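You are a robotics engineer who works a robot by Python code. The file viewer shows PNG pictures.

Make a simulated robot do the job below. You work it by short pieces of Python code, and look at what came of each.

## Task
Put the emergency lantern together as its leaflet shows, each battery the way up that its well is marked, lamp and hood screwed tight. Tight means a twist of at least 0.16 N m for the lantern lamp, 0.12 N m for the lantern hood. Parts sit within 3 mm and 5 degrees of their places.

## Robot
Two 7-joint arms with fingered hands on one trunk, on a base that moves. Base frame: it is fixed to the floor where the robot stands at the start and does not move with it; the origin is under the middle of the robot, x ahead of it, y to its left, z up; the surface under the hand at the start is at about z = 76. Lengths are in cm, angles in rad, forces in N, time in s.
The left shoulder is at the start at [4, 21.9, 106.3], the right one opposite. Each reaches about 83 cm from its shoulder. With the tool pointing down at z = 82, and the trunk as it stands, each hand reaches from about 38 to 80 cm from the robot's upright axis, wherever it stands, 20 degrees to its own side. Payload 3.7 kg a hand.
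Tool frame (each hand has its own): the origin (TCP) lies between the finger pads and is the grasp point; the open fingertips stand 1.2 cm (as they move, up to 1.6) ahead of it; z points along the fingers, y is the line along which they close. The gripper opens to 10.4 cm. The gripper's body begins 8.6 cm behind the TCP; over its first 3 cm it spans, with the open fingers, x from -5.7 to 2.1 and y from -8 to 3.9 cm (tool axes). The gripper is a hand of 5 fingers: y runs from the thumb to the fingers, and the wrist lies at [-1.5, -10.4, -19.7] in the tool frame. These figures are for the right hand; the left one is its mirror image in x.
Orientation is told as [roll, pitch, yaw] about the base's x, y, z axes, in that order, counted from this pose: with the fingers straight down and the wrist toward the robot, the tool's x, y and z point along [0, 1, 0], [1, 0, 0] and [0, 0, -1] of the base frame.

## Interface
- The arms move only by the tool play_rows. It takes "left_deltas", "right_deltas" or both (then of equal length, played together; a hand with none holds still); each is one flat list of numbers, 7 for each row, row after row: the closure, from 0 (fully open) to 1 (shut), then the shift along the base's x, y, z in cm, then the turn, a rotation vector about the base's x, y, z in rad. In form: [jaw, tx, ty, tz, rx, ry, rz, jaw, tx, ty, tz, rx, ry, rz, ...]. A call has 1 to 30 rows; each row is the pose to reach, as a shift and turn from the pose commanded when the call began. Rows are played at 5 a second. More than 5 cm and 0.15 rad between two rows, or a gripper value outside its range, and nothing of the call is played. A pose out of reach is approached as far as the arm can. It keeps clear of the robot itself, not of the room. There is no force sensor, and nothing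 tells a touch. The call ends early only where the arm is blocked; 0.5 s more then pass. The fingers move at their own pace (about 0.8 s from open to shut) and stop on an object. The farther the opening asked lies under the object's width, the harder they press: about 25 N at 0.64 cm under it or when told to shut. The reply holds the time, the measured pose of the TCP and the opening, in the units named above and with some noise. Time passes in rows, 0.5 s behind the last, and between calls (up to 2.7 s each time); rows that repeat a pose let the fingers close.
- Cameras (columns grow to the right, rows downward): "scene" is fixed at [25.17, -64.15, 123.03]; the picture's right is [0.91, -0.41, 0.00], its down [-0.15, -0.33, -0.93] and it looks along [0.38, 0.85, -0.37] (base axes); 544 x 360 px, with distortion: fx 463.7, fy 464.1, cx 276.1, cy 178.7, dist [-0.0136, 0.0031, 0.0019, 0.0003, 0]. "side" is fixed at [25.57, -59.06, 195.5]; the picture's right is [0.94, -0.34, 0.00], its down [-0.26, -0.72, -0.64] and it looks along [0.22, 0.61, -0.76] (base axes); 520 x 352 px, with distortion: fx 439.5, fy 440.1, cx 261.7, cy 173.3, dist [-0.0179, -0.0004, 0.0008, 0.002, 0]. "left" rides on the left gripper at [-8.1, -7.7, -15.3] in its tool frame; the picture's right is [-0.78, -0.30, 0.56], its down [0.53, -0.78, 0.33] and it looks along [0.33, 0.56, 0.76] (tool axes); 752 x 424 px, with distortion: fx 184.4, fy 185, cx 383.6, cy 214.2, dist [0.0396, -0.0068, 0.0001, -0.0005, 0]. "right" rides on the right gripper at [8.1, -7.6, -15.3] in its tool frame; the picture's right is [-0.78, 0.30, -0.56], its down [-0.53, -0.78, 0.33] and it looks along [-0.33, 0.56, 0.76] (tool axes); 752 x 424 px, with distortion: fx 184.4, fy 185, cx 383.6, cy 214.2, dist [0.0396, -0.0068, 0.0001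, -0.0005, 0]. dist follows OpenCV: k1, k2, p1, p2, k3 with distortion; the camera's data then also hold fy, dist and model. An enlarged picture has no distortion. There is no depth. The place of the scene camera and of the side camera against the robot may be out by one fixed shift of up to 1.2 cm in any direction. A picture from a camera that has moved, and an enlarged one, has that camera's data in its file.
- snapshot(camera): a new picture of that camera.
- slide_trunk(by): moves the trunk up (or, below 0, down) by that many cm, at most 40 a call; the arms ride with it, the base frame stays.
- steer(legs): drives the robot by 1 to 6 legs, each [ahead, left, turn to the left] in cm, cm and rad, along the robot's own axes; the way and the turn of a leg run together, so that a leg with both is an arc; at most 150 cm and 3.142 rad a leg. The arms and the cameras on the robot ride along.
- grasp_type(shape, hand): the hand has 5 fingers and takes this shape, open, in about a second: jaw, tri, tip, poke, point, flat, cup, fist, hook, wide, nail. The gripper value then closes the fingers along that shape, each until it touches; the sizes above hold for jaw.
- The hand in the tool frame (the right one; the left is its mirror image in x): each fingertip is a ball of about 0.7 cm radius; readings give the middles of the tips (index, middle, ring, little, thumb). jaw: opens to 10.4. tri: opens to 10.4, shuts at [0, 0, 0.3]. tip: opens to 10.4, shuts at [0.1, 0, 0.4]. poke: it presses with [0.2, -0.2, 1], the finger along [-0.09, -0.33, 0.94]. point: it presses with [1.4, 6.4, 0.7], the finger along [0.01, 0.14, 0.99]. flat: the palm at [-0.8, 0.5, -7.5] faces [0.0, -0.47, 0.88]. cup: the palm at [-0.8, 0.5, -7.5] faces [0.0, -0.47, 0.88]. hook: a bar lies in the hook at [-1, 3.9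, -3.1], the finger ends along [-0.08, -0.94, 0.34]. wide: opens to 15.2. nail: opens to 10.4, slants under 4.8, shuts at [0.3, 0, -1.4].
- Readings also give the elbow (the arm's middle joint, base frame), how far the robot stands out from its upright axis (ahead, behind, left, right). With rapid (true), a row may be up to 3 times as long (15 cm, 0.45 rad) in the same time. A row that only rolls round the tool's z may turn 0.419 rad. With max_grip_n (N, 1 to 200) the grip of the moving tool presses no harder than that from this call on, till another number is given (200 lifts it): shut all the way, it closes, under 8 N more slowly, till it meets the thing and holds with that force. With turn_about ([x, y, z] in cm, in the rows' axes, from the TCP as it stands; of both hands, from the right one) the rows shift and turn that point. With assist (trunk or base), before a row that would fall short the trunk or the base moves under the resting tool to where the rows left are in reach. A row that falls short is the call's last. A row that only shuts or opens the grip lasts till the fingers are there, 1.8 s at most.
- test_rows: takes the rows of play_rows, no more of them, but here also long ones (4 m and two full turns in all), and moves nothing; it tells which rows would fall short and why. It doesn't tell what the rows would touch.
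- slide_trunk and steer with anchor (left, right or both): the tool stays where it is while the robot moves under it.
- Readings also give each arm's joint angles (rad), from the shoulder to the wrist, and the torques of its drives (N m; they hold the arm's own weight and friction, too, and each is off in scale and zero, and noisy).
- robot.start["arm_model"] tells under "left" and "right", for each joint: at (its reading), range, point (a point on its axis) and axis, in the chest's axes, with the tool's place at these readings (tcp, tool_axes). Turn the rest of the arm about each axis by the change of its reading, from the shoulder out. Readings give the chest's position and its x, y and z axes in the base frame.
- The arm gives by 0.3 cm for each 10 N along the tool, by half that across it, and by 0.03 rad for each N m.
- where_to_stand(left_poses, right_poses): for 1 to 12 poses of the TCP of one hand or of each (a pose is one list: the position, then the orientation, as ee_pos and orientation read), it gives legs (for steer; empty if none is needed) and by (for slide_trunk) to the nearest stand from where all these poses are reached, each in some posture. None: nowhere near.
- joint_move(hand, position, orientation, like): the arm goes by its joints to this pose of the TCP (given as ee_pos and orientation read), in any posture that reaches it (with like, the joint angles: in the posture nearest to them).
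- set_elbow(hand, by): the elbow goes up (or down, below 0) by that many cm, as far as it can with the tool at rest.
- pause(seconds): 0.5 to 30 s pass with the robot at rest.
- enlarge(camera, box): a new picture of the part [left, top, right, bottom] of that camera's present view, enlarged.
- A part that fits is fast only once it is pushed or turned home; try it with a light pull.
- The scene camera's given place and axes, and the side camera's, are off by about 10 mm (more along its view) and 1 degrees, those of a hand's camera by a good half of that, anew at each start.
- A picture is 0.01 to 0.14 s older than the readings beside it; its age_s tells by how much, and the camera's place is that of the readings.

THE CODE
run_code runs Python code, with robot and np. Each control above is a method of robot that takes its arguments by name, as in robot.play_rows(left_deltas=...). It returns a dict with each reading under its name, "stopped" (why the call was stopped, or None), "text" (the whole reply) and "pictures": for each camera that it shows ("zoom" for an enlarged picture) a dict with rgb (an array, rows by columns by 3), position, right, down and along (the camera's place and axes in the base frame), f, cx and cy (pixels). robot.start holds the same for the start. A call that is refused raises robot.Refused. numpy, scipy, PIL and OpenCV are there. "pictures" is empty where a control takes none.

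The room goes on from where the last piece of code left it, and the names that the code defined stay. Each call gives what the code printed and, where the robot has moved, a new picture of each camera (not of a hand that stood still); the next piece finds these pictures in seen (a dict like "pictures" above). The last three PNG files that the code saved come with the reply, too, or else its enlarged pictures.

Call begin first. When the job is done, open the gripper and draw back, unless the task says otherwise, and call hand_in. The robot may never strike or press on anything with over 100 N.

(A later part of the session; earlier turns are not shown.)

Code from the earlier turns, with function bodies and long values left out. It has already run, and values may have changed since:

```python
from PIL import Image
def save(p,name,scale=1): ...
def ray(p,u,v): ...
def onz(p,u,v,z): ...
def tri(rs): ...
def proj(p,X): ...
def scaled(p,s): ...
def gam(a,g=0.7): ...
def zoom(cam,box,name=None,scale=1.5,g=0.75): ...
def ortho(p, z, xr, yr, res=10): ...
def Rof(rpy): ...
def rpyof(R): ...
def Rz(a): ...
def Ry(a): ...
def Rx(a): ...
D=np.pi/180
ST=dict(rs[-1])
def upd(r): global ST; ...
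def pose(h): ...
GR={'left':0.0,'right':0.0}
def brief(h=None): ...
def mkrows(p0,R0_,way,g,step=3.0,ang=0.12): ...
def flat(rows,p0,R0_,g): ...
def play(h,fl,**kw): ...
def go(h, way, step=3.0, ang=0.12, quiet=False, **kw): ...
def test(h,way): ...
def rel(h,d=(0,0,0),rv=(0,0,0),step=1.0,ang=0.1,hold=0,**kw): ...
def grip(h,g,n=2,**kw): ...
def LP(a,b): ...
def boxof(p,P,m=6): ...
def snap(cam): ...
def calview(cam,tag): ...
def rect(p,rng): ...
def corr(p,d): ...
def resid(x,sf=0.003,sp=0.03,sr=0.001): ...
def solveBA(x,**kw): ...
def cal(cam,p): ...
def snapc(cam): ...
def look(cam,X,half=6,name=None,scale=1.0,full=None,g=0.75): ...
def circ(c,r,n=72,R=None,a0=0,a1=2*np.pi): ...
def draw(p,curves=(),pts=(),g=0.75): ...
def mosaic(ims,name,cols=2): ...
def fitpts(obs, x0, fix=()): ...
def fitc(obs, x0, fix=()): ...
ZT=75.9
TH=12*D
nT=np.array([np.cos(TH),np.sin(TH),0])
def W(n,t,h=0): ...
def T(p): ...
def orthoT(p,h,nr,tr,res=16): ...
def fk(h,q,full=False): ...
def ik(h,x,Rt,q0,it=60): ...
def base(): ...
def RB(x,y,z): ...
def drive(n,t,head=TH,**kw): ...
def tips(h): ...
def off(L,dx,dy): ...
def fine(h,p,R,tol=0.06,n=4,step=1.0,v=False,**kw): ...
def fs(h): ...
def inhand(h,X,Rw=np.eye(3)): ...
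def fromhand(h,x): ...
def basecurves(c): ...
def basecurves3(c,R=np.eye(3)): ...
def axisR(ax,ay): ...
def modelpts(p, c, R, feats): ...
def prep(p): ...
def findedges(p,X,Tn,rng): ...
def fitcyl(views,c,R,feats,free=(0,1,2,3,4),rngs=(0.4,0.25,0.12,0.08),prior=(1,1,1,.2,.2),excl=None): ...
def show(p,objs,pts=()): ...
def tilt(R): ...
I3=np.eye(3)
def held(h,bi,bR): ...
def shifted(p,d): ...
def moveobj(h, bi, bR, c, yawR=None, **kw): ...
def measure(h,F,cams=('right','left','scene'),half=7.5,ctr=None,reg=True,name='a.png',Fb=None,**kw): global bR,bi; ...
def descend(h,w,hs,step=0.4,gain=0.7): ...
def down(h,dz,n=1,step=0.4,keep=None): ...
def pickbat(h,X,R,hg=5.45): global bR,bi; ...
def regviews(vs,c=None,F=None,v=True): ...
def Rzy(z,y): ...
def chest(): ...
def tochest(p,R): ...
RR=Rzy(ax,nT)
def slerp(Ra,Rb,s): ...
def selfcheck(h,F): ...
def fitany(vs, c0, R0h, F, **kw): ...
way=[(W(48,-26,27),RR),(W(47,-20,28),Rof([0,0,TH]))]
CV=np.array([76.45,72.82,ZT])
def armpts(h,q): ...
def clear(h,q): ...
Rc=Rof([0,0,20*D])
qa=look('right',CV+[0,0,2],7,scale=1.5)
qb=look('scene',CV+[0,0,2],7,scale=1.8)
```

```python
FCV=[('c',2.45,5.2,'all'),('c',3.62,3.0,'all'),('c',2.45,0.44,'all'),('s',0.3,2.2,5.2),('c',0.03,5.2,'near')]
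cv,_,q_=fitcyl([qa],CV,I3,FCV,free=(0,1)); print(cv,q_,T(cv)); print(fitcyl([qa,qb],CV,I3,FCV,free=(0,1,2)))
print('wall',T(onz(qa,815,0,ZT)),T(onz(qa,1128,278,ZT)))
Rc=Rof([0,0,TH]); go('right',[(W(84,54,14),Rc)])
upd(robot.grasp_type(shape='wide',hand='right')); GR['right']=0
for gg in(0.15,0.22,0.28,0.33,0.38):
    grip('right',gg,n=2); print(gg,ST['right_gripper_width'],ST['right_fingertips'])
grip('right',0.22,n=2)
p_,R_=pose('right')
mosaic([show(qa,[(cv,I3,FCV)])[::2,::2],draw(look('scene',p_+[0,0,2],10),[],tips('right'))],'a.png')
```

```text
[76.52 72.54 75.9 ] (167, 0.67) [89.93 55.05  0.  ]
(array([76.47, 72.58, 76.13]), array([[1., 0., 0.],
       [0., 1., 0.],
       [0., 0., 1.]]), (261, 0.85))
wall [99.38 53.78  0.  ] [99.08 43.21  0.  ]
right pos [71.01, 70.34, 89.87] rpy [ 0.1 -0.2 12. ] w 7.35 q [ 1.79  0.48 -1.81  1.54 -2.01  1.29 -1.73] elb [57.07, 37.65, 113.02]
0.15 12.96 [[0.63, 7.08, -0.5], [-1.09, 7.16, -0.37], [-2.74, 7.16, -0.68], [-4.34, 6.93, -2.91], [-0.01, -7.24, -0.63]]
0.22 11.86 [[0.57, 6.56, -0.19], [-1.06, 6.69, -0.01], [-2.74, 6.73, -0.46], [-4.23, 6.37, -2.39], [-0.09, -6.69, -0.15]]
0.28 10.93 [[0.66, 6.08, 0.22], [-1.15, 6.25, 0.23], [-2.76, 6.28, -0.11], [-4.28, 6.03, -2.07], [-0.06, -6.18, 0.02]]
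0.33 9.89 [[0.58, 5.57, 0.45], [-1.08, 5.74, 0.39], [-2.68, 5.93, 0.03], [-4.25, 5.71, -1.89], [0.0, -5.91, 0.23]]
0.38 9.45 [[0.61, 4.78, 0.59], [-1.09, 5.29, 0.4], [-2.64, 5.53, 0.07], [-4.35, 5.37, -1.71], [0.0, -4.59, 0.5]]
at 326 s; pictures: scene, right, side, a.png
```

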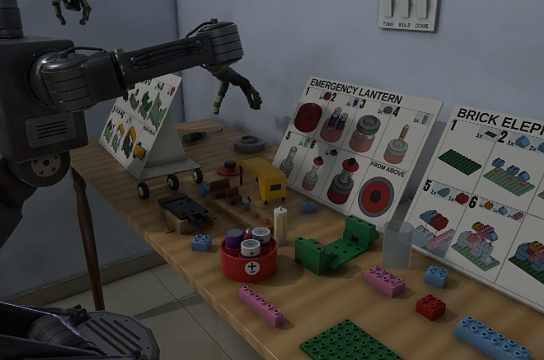

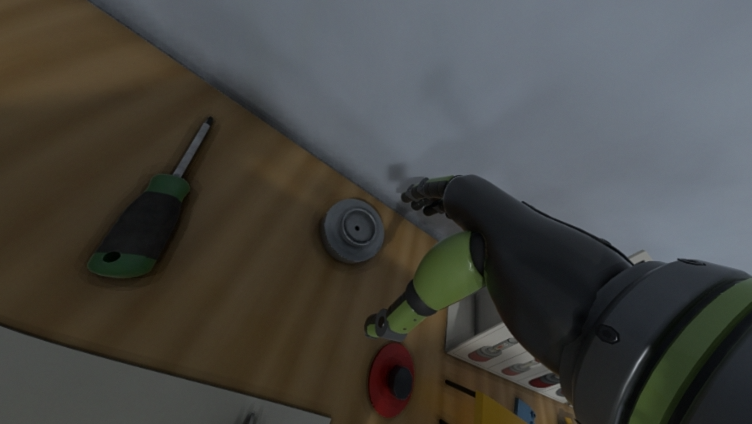

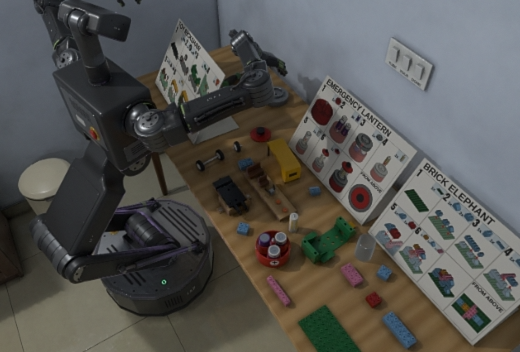

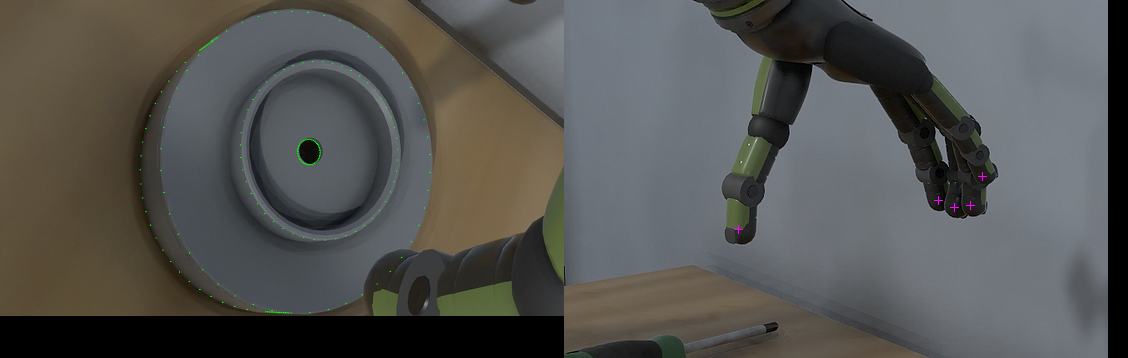

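```python
tg=cv+0.12*Rc[:,0]
go('right',[(tg+[0,0,9],Rc)],step=1.5,quiet=True); fine('right',tg+[0,0,4.5],Rc,n=2)
qa=look('right',cv+[0,0,2],7); qb=look('scene',cv+[0,0,3],8,scale=1.3)
cv2_,_,q_=fitcyl([qa],cv,I3,FCV,free=(0,1,2),prior=(1,1,.3,1,1)); print(cv2_,q_)
ims=[show(v,[(cv2_,I3,FCV)],tips('right')) for v in(qa,qb)]
tg=np.array([cv2_[0],cv2_[1],ZT])+0.12*Rc[:,0]
fine('right',tg+[0,0,1.95],Rc,n=3,step=0.8); fs('right'); print(clear('right',np.array(ST['right_joint angles'])))
ims+=[show(v,[(cv2_,I3,FCV)],tips('right')) for v in(look('right',cv+[0,0,2],7),look('scene',cv+[0,0,3],8,scale=1.3))]
mosaic(ims,'a.png')
```

```text
[76.37 72.52 76.04] (181, 0.95)
right g 0.22 w 11.87 tips [[0.6, 6.64, -0.13], [-1.12, 6.63, -0.04]] [-0.01, -6.68, -0.33] pos [76.32, 72.68, 77.99]
10.251106413342498
at 331 s; pictures: scene, right, side, a.png
```

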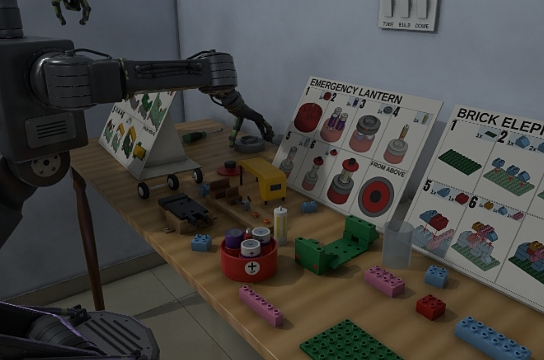

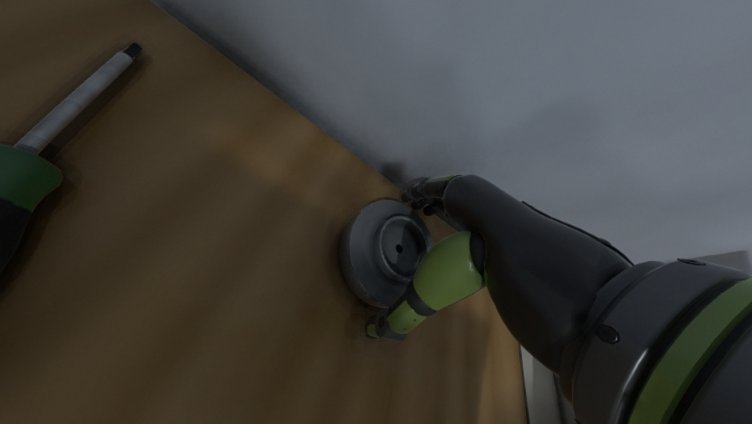

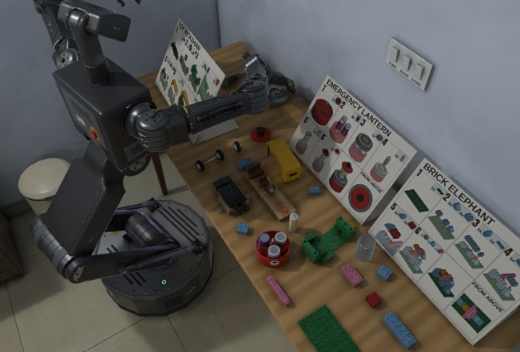

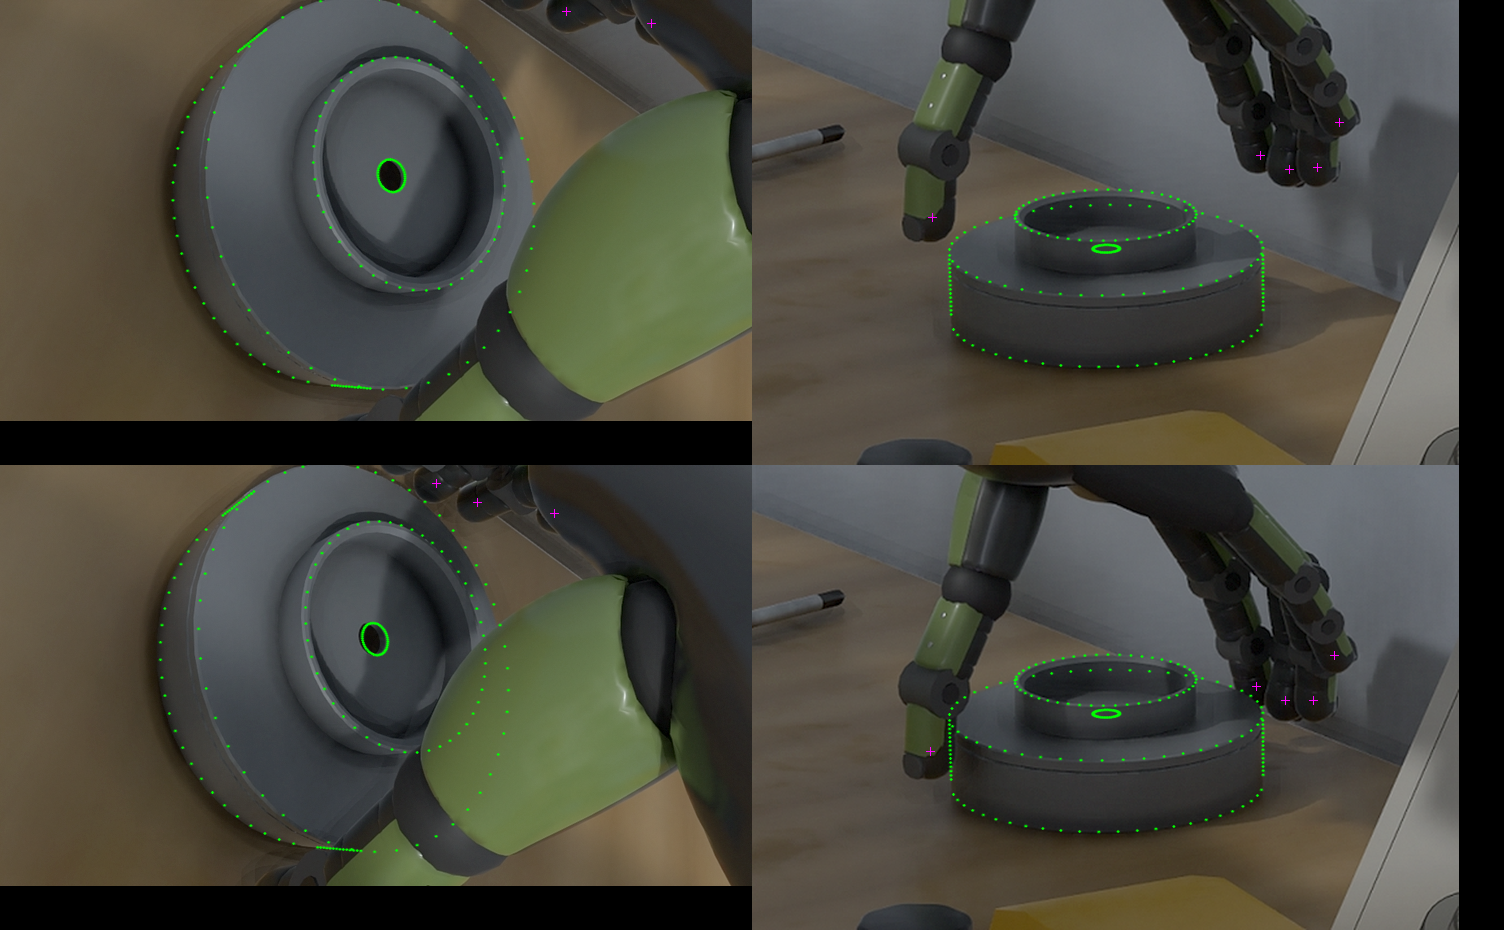

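```python
rel('right',(0,0,-0.2),hold=1)
for gg in(0.27,0.305,0.33): grip('right',gg,n=2,max_grip_n=10); fs('right')
grip('right',0.36,n=3,max_grip_n=10); fs('right'); print(ST['right_fingertips'])
qa=look('right',cv+[0,0,2],7); c1,R1,q_=fitcyl([qa],cv2_,I3,FCV,prior=(.5,.5,.2,.03,.03)); print(c1,tilt(R1),q_)
bi,bR=inhand('right',c1,R1); ims=[show(qa,[(c1,R1,FCV)],tips('right')),show(look('scene',cv+[0,0,3],8,scale=1.3),[(c1,R1,FCV)],tips('right'))]
rel('right',(-0.3,0,2),step=0.5,hold=2); fs('right')
c0,R0h=held('right',bi,bR); vs=[look('right',c0+[0,0,2],7),look('scene',c0+[0,0,2],8,scale=1.3)]
c1,R1,q_=fitcyl(vs,c0,R0h,FCV); print(c0,c1,tilt(R1),q_)
ims+=[show(v,[(c1,R1,FCV)],tips('right')) for v in vs]; mosaic(ims,'a.png')
```

```text
right g 0.27 w 11.11 tips [[0.59, 6.19, 0.07], [-1.12, 6.29, 0.25]] [0.01, -6.15, -0.04] pos [76.25, 72.74, 77.7]
right g 0.305 w 9.69 tips [[0.68, 5.87, 0.15], [-1.11, 5.79, 0.37]] [0.01, -5.76, 0.21] pos [76.2, 72.52, 77.79]
right g 0.33 w 10.53 tips [[0.63, 6.04, 0.11], [-1.06, 5.88, 0.31]] [0.03, -6.18, 0.08] pos [76.21, 72.56, 77.84]
right g 0.36 w 10.32 tips [[0.61, 6.01, 0.19], [-1.15, 5.77, 0.25]] [0.01, -5.95, 0.22] pos [76.45, 72.69, 77.82]
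[[0.61, 6.01, 0.19], [-1.15, 5.77, 0.25], [-2.68, 5.36, 0.11], [-4.25, 5.15, -1.71], [0.01, -5.95, 0.22]]
[76.46 72.54 75.95] [0.  0.2] (147, 0.97)
right g 0.36 w 10.26 tips [[0.56, 5.93, 0.3], [-1.05, 5.8, 0.4]] [0.0, -5.81, 0.17] pos [75.84, 72.64, 79.66]
[75.84 72.49 77.79] [76.06 72.5  77.46] [2.4 0.6] (268, 0.85)
at 339 s; pictures: scene, right, side, a.png
```

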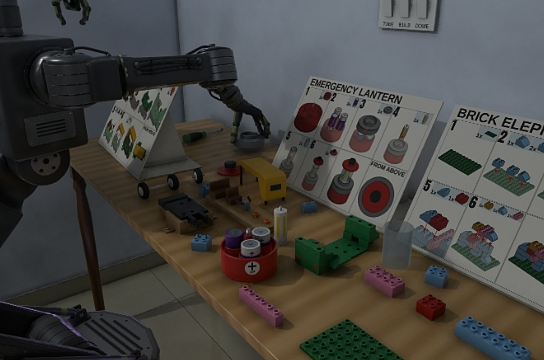

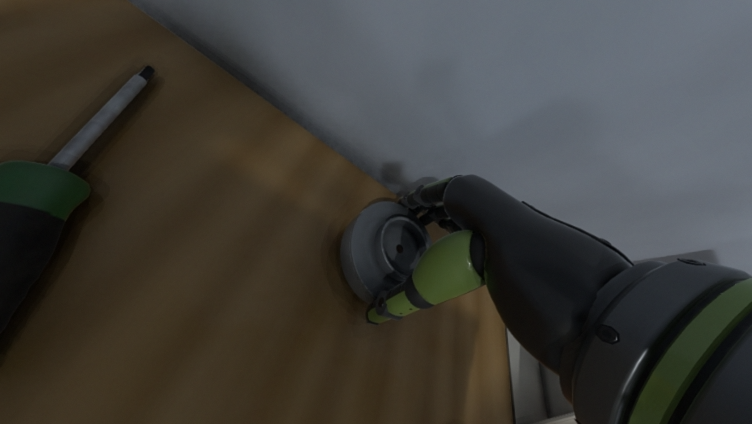

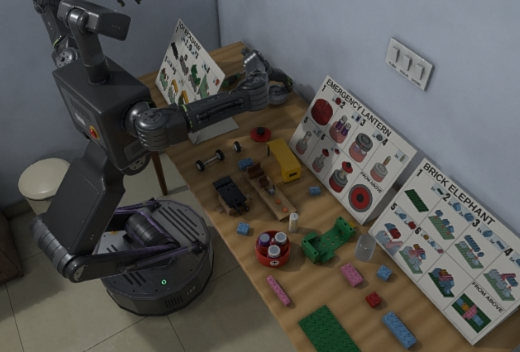

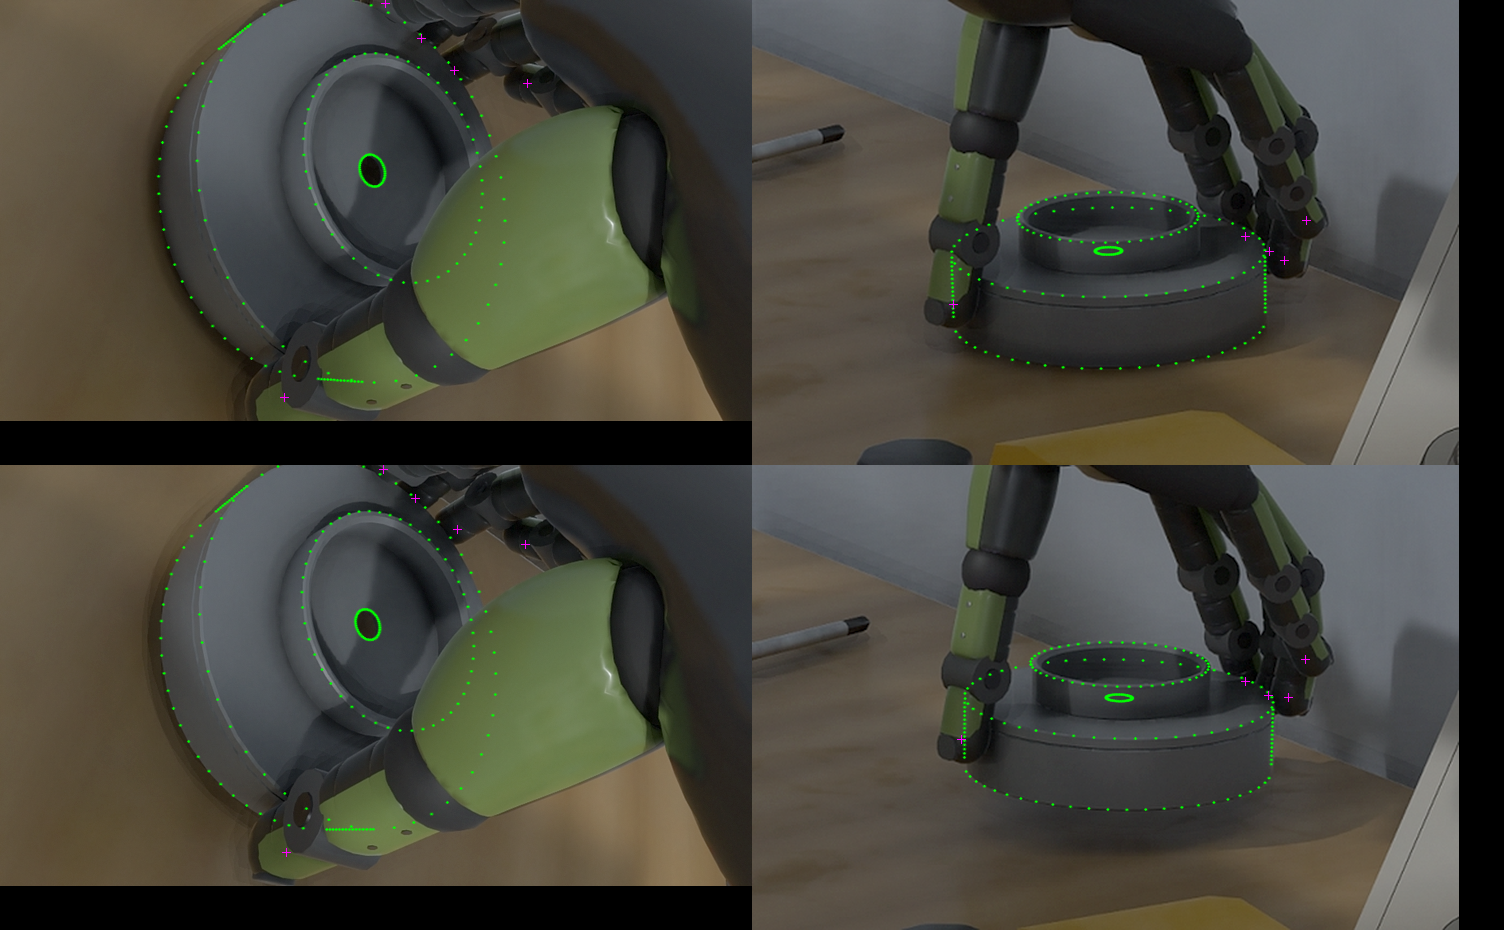

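```python
rel('right',-4*nT+[0,0,-0.9],step=0.7); rel('right',(0,0,-0.75),step=0.3,hold=1); fs('right')
for gg in(0.30,0.22): grip('right',gg,n=2)
c0=held('right',bi,bR)[0]; c0[2]=ZT+0.05
qa=look('right',c0+[0,0,2],7); c1,R1,q_=fitcyl([qa],c0,I3,FCV,free=(0,1,2),rngs=(0.6,0.3,0.15,0.08),prior=(1,1,.3,1,1)); print(c1,q_)
tg=c1+0.2*Rc[:,0]
fine('right',tg+[0,0,1.4],Rc,n=3,step=0.5); fs('right')
for gg in(0.27,0.33): grip('right',gg,n=2,max_grip_n=16); fs('right')
grip('right',0.385,n=4,max_grip_n=16); fs('right'); print(ST['right_fingertips'])
qa=look('right',c1+[0,0,2],7); c1,R1,q_=fitcyl([qa],c1,I3,FCV,prior=(.5,.5,.2,.03,.03)); print(c1,tilt(R1),q_)
bi,bR=inhand('right',c1,R1); print(bi); ims=[show(qa,[(c1,R1,FCV)],tips('right')),show(look('scene',c1+[0,0,3],8,scale=1.3),[(c1,R1,FCV)],tips('right'))]
rel('right',(0,0,2),step=0.4,hold=2); upd(robot.pause(seconds=2)); fs('right')
c0,R0h=held('right',bi,bR); vs=[look('right',c0+[0,0,2],7),look('scene',c0+[0,0,2],8,scale=1.3)]
c1,R1,q_=fitcyl(vs[:1],c0,R0h,FCV); print(c0,c1,tilt(R1),q_)
ims+=[show(v,[(c1,R1,FCV)],tips('right')) for v in vs]; mosaic(ims,'a.png')
```

```text
right g 0.36 w 10.22 tips [[0.59, 5.69, 0.27], [-1.17, 5.72, 0.29]] [-0.07, -5.95, 0.17] pos [72.23, 71.89, 78.32]
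[72.24 71.5  75.94] (158, 0.96)
right g 0.22 w 11.95 tips [[0.61, 6.57, -0.26], [-1.08, 6.64, 0.02]] [0.17, -6.66, -0.18] pos [72.15, 71.65, 77.14]
right g 0.27 w 9.84 tips [[0.56, 6.04, 0.04], [-1.05, 5.98, 0.15]] [0.04, -5.52, 0.07] pos [72.18, 71.66, 77.19]
right g 0.33 w 10.21 tips [[0.58, 6.21, 0.08], [-1.11, 5.81, 0.46]] [-0.01, -6.01, 0.16] pos [72.26, 71.59, 77.43]
right g 0.385 w 10.32 tips [[0.61, 6.08, 0.22], [-1.11, 5.81, 0.46]] [0.04, -5.96, 0.03] pos [72.25, 71.61, 77.47]
[[0.61, 6.08, 0.22], [-1.11, 5.81, 0.46], [-2.73, 5.22, 0.01], [-4.18, 5.19, -1.77], [0.04, -5.96, 0.03]]
[72.4  71.29 76.2 ] [-0.2  0.3] (145, 0.96)
[-0.34  0.07  1.27]
right g 0.385 w 9.7 tips [[0.62, 5.01, 0.5], [-1.06, 5.43, 0.31]] [0.06, -5.76, 0.13] pos [72.14, 71.62, 79.42]
[72.27 71.3  78.15] [71.94 70.94 78.37] [2.3 6.8] (76, 0.76)
at 354 s; pictures: scene, right, side, a.png
```

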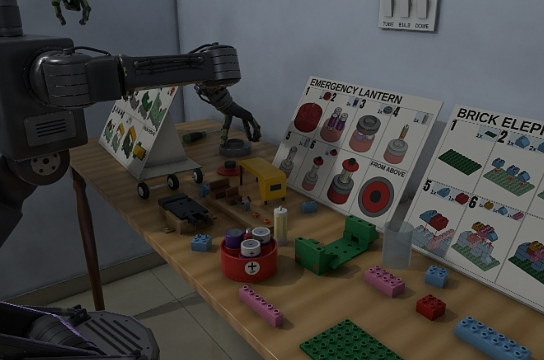

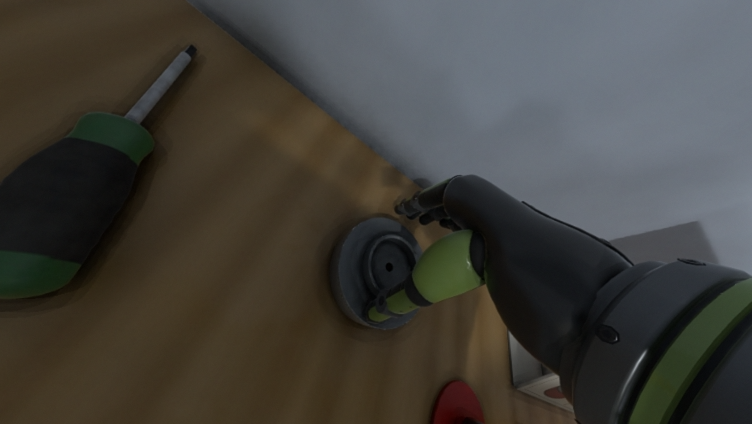

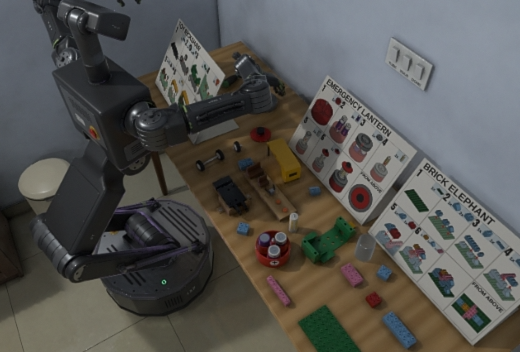

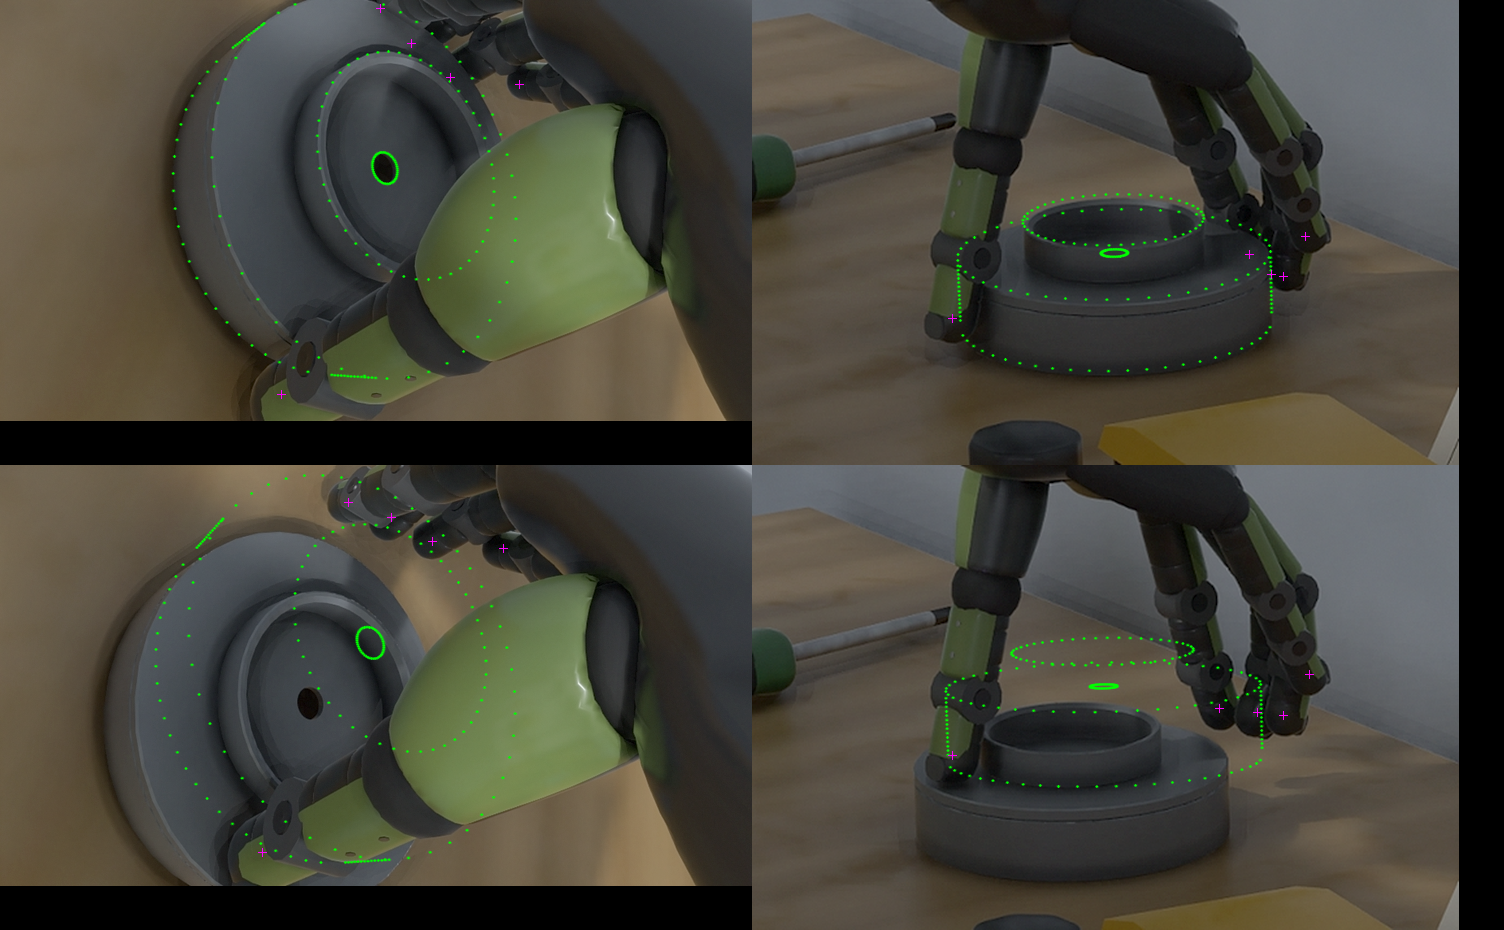

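```python
rel('right',(0,0,7),step=1.5)
upd(robot.grasp_type(shape='tri',hand='right')); GR['right']=0; grip('right',0.3)
c0=onz(vs[0],309,703-465,ZT+2.55)-[0,0,2.55]; print(c0)
fine('right',c0+[0,0,6.5],Rc,n=2)
qa=look('right',c0+[0,0,2],7); c1,R1,q_=fitcyl([qa],c0+[0,0,0.1],I3,FCV,free=(0,1,2),rngs=(0.6,0.3,0.15,0.08),prior=(1,1,.3,1,1)); print(c1,q_)
ims=[show(qa,[(c1,R1,FCV)],tips('right'))]
fine('right',c1+[0,0,3.95]-0.05*Rc[:,1],Rc,n=3,step=0.6); fs('right')
qa=look('right',c0+[0,0,2],7); c1,R1,q_=fitcyl([qa],c1,I3,FCV,free=(0,1,2),prior=(1,1,.3,1,1)); print(c1,q_,inhand('right',c1)[0])
ims+=[show(qa,[(c1,R1,FCV)],tips('right')),show(look('scene',c1+[0,0,3],6,scale=1.3),[(c1,R1,FCV)],tips('right'))]; mosaic(ims,'a.png')
```

```text
[70.68 70.82 75.9 ]
[70.78 70.95 76.03] (185, 0.99)
right g 0.3 w 7.22 tips [[0.85, 4.28, 0.38], [-0.93, 4.33, 0.42]] [-0.02, -4.36, 0.29] pos [70.74, 70.83, 80.17]
[70.72 70.9  76.08] (175, 0.94) [ 0.08 -0.    4.09]
at 363 s; pictures: scene, right, side, a.png
```

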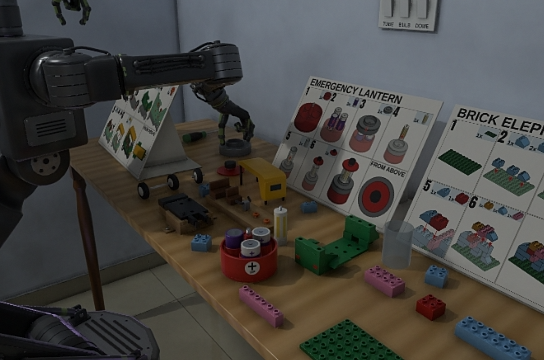

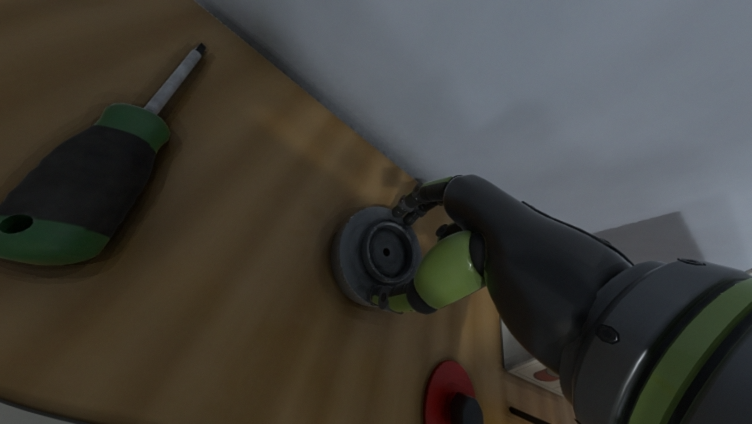

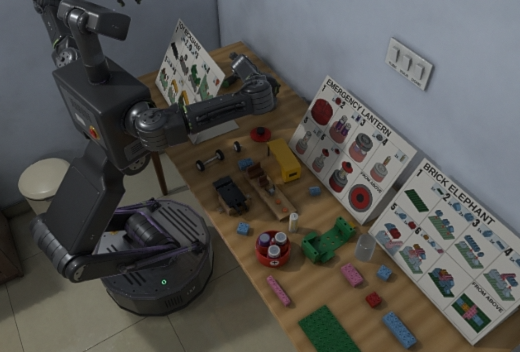

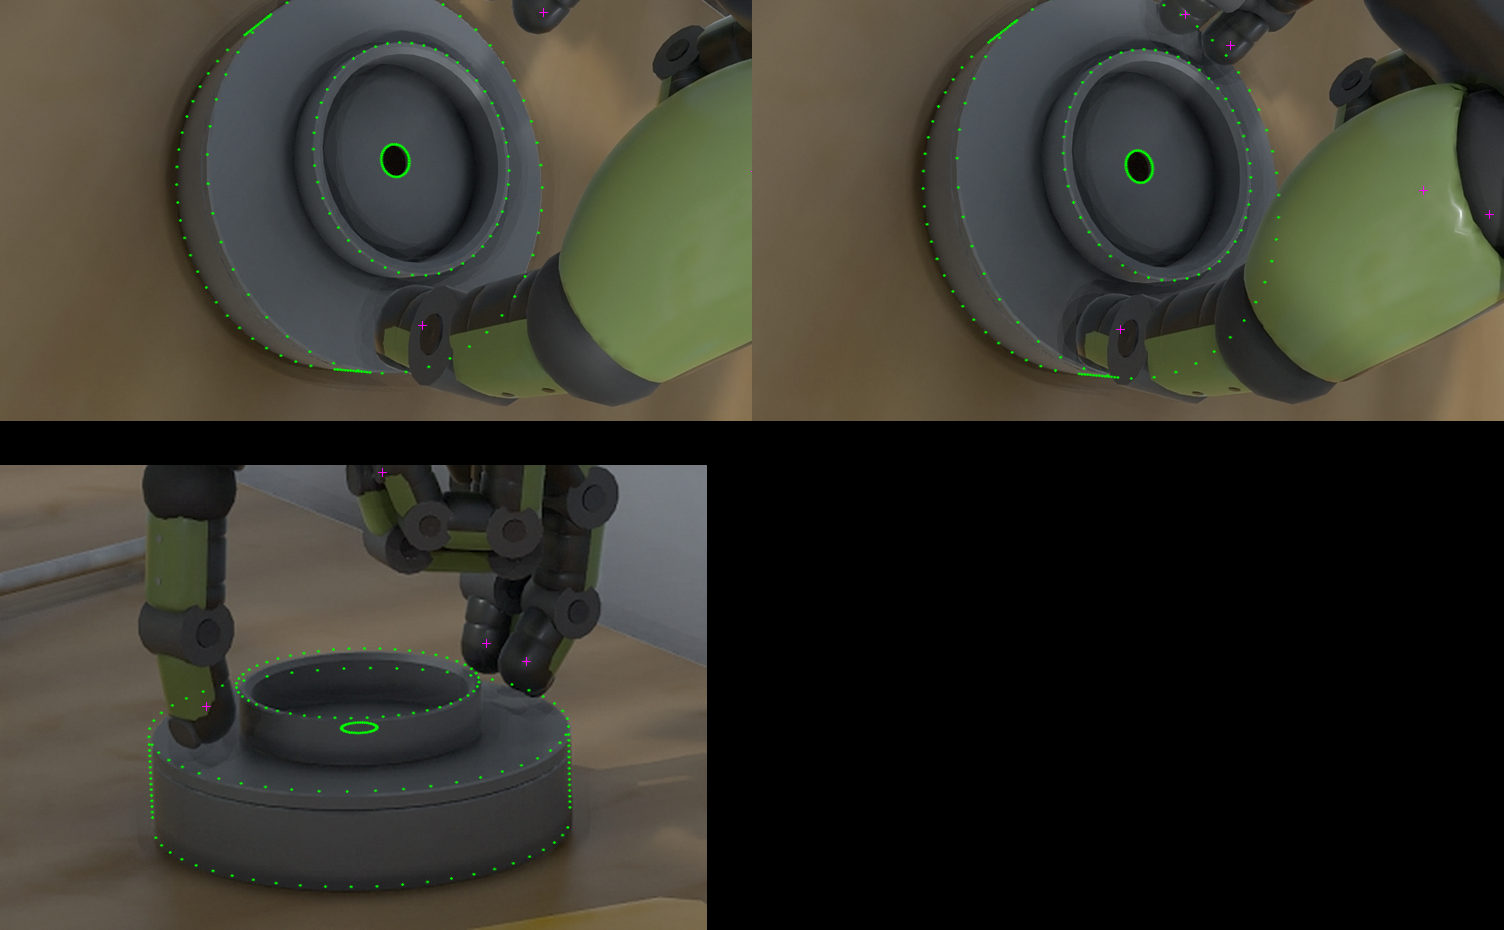

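```python
grip('right',0.37,n=2)
rel('right',(0,0,-0.6),step=0.3,hold=1); print(inhand('right',c1)[0]); fs('right')
for gg in(0.41,0.445): grip('right',gg,n=2,max_grip_n=10); fs('right')
grip('right',0.485,n=3,max_grip_n=10); fs('right')
qa=look('right',c1+[0,0,2],7); c1,R1,q_=fitcyl([qa],c1,I3,FCV,prior=(.5,.5,.2,.03,.03)); print(c1,tilt(R1),q_)
bi,bR=inhand('right',c1,R1); print(bi); ims=[show(qa,[(c1,R1,FCV)],tips('right')),show(look('scene',c1+[0,0,3],6,scale=1.3),[(c1,R1,FCV)],tips('right'))]
rel('right',(0,0,0.8),step=0.3,hold=2); upd(robot.pause(seconds=3)); fs('right')
c0,R0h=held('right',bi,bR); vs=[look('right',c0+[0,0,2],7),look('scene',c0+[0,0,3],6,scale=1.3)]
c1,R1,q_=fitcyl(vs[:1],c0,R0h,FCV); print(c0,c1,tilt(R1),q_)
ims+=[show(v,[(c1,R1,FCV)],tips('right')) for v in vs]; mosaic(ims,'a.png')
```

```text
[-0.12 -0.13  3.43]
right g 0.37 w 6.58 tips [[0.94, 3.98, 0.49], [-0.87, 3.88, 0.46]] [0.04, -4.03, 0.29] pos [70.81, 71.05, 79.51]
right g 0.41 w 5.51 tips [[0.94, 3.38, 0.43], [-0.83, 3.47, 0.37]] [0.02, -3.65, 0.34] pos [70.93, 71.0, 79.62]
right g 0.445 w 5.72 tips [[0.94, 3.56, 0.42], [-0.85, 3.61, 0.39]] [-0.02, -3.76, 0.32] pos [70.91, 70.99, 79.62]
right g 0.485 w 5.52 tips [[0.9, 3.44, 0.41], [-0.88, 3.51, 0.39]] [0.0, -3.4, 0.31] pos [70.92, 71.0, 79.63]
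[70.84 70.84 76.07] [0.6 0.5] (180, 0.94)
[-0.14 -0.12  3.56]
right g 0.485 w 5.44 tips [[0.9, 3.44, 0.41], [-0.88, 3.51, 0.39]] [0.0, -3.4, 0.31] pos [70.96, 70.95, 80.33]
[70.87 70.78 76.77] [70.77 70.92 76.7 ] [ 0.8 -1. ] (182, 0.91)
at 372 s; pictures: scene, right, side, a.png
```

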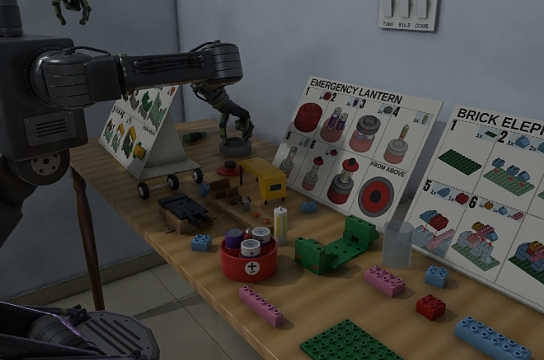

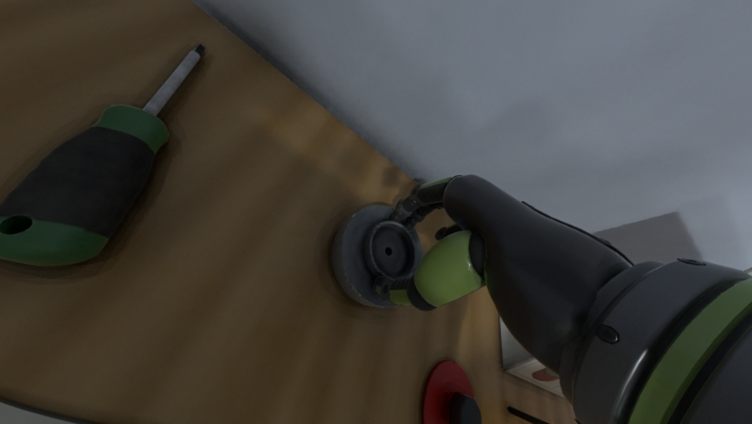

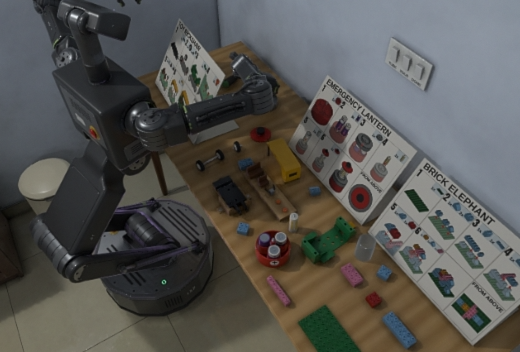

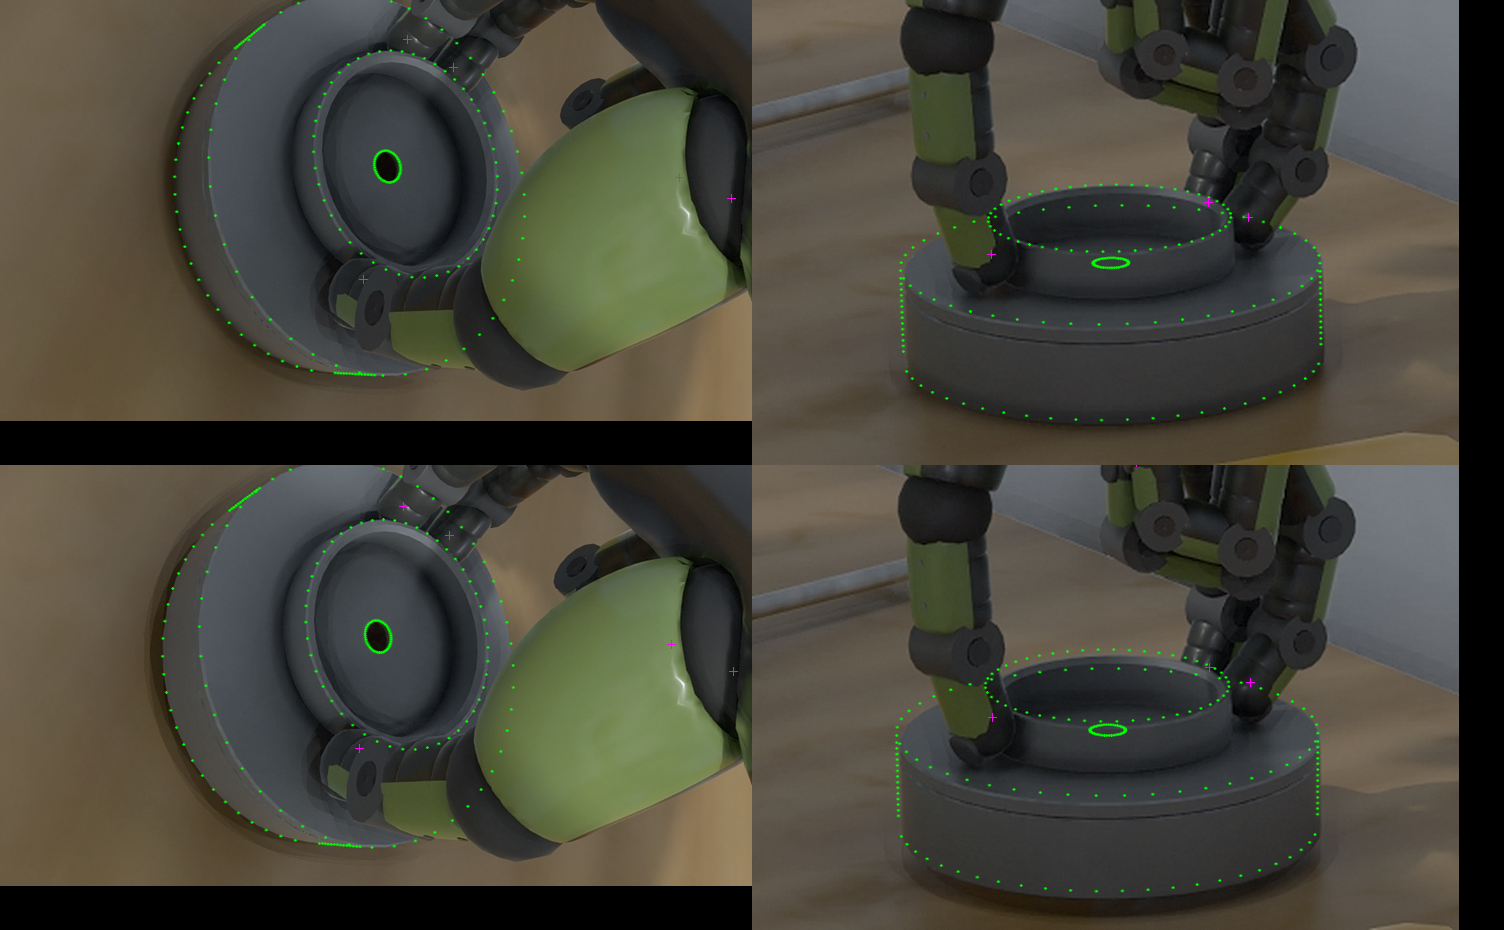

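```python
def slipcv():
    c0,R0h=held('right',bi,bR); v=look('right',c0+[0,0,2],7); c1,R1,q_=fitcyl([v],c0,R0h,FCV); x,Rr=inhand('right',c1,R1); print('in hand',x,np.round(np.degrees(Rr[:2,2]),1),q_,ST['right_gripper_width']); return show(v,[(c1,R1,FCV)])
slipcv()
upd(robot.pause(seconds=12)); slipcv()
g_=GR['right']; play('right',[g_,-1.5,0,0.3,0,0,0, g_,0,0,0.6,0,0,0, g_,0,1.5,0.3,0,0,0, g_,0,0,0,0,0,0]*2+[g_,0,0,0,0,0,0]); im=slipcv()
Image.fromarray(im).save('a.png')
```

```text
in hand [ 0.02 -0.19  3.63] [-1.3  0.7] (182, 0.9) 5.44
in hand [ 0.02 -0.18  3.63] [-1.2  0.4] (181, 0.91) 5.44
in hand [-0.18  0.16  3.54] [0.8 0.4] (178, 0.92) 5.48
at 386 s; pictures: scene, side, a.png
```

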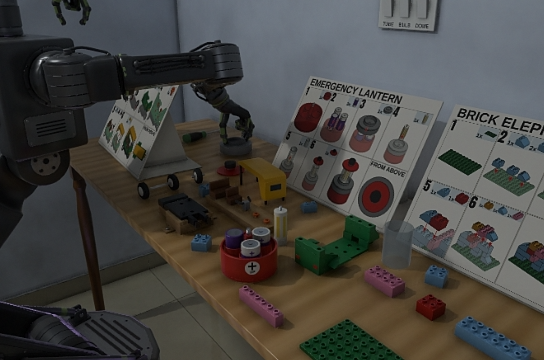

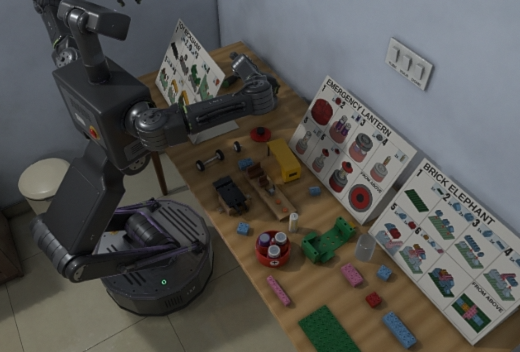

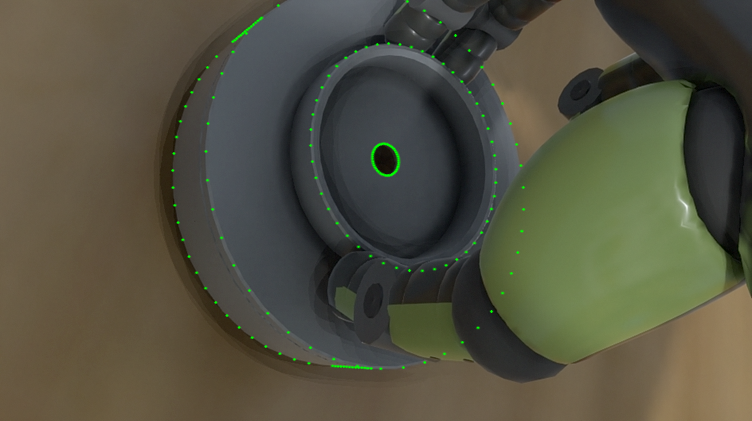

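```python
go('right',[(W(84,53,17),Rc),(W(80,40,19),Rc),(W(70,30,19),Rof([0,0,TH+10*D]))],step=1.5); slipcv()
b=base(); r=upd(robot.steer(legs=[[-10.,0.,0.],[0.,0.,float(TH-b[2])]])); print(r['stopped'],base(),T(pose('right')[0]))
drive(6,3); im=slipcv(); brief(); print(T(pose('right')[0]))
```

```text
right pos [62.25, 43.99, 94.82] rpy [ 0.   0.1 21.9] w 5.44 q [ 2.05  1.43 -1.76  2.29 -1.86  1.36 -2.17] elb [44.78, 10.97, 109.31]
in hand [-0.15  0.14  3.63] [0.8 0.2] (179, 0.9) 5.44
None [ 3.12 49.38  0.21] [53.77 16.65 18.92]
drive None [5.48 4.08 0.22] [6.21 2.85] [47.0, 39.7, 58.3, 59.8]
in hand [-0.04 -0.11  3.77] [0.3 0.5] (176, 0.94) 5.44
left pos [31.2, 39.1, 116.11] rpy [ 0.1  0.1 -4.1] w 3.82 q [ 2.26  1.23 -1.21  1.99  1.9  -1.82  0.6 ] elb [7.1, 57.11, 115.0]
right pos [52.07, -17.79, 94.85] rpy [-0.1  0.2  8.1] w 5.44 q [ 2.05  1.43 -1.76  2.29 -1.86  1.36 -2.17] elb [27.01, -45.42, 109.3]
[ 47.23 -28.23  18.95]
at 398 s; pictures: scene, right, left, side, 785_zoom.png, 789_zoom.png
```

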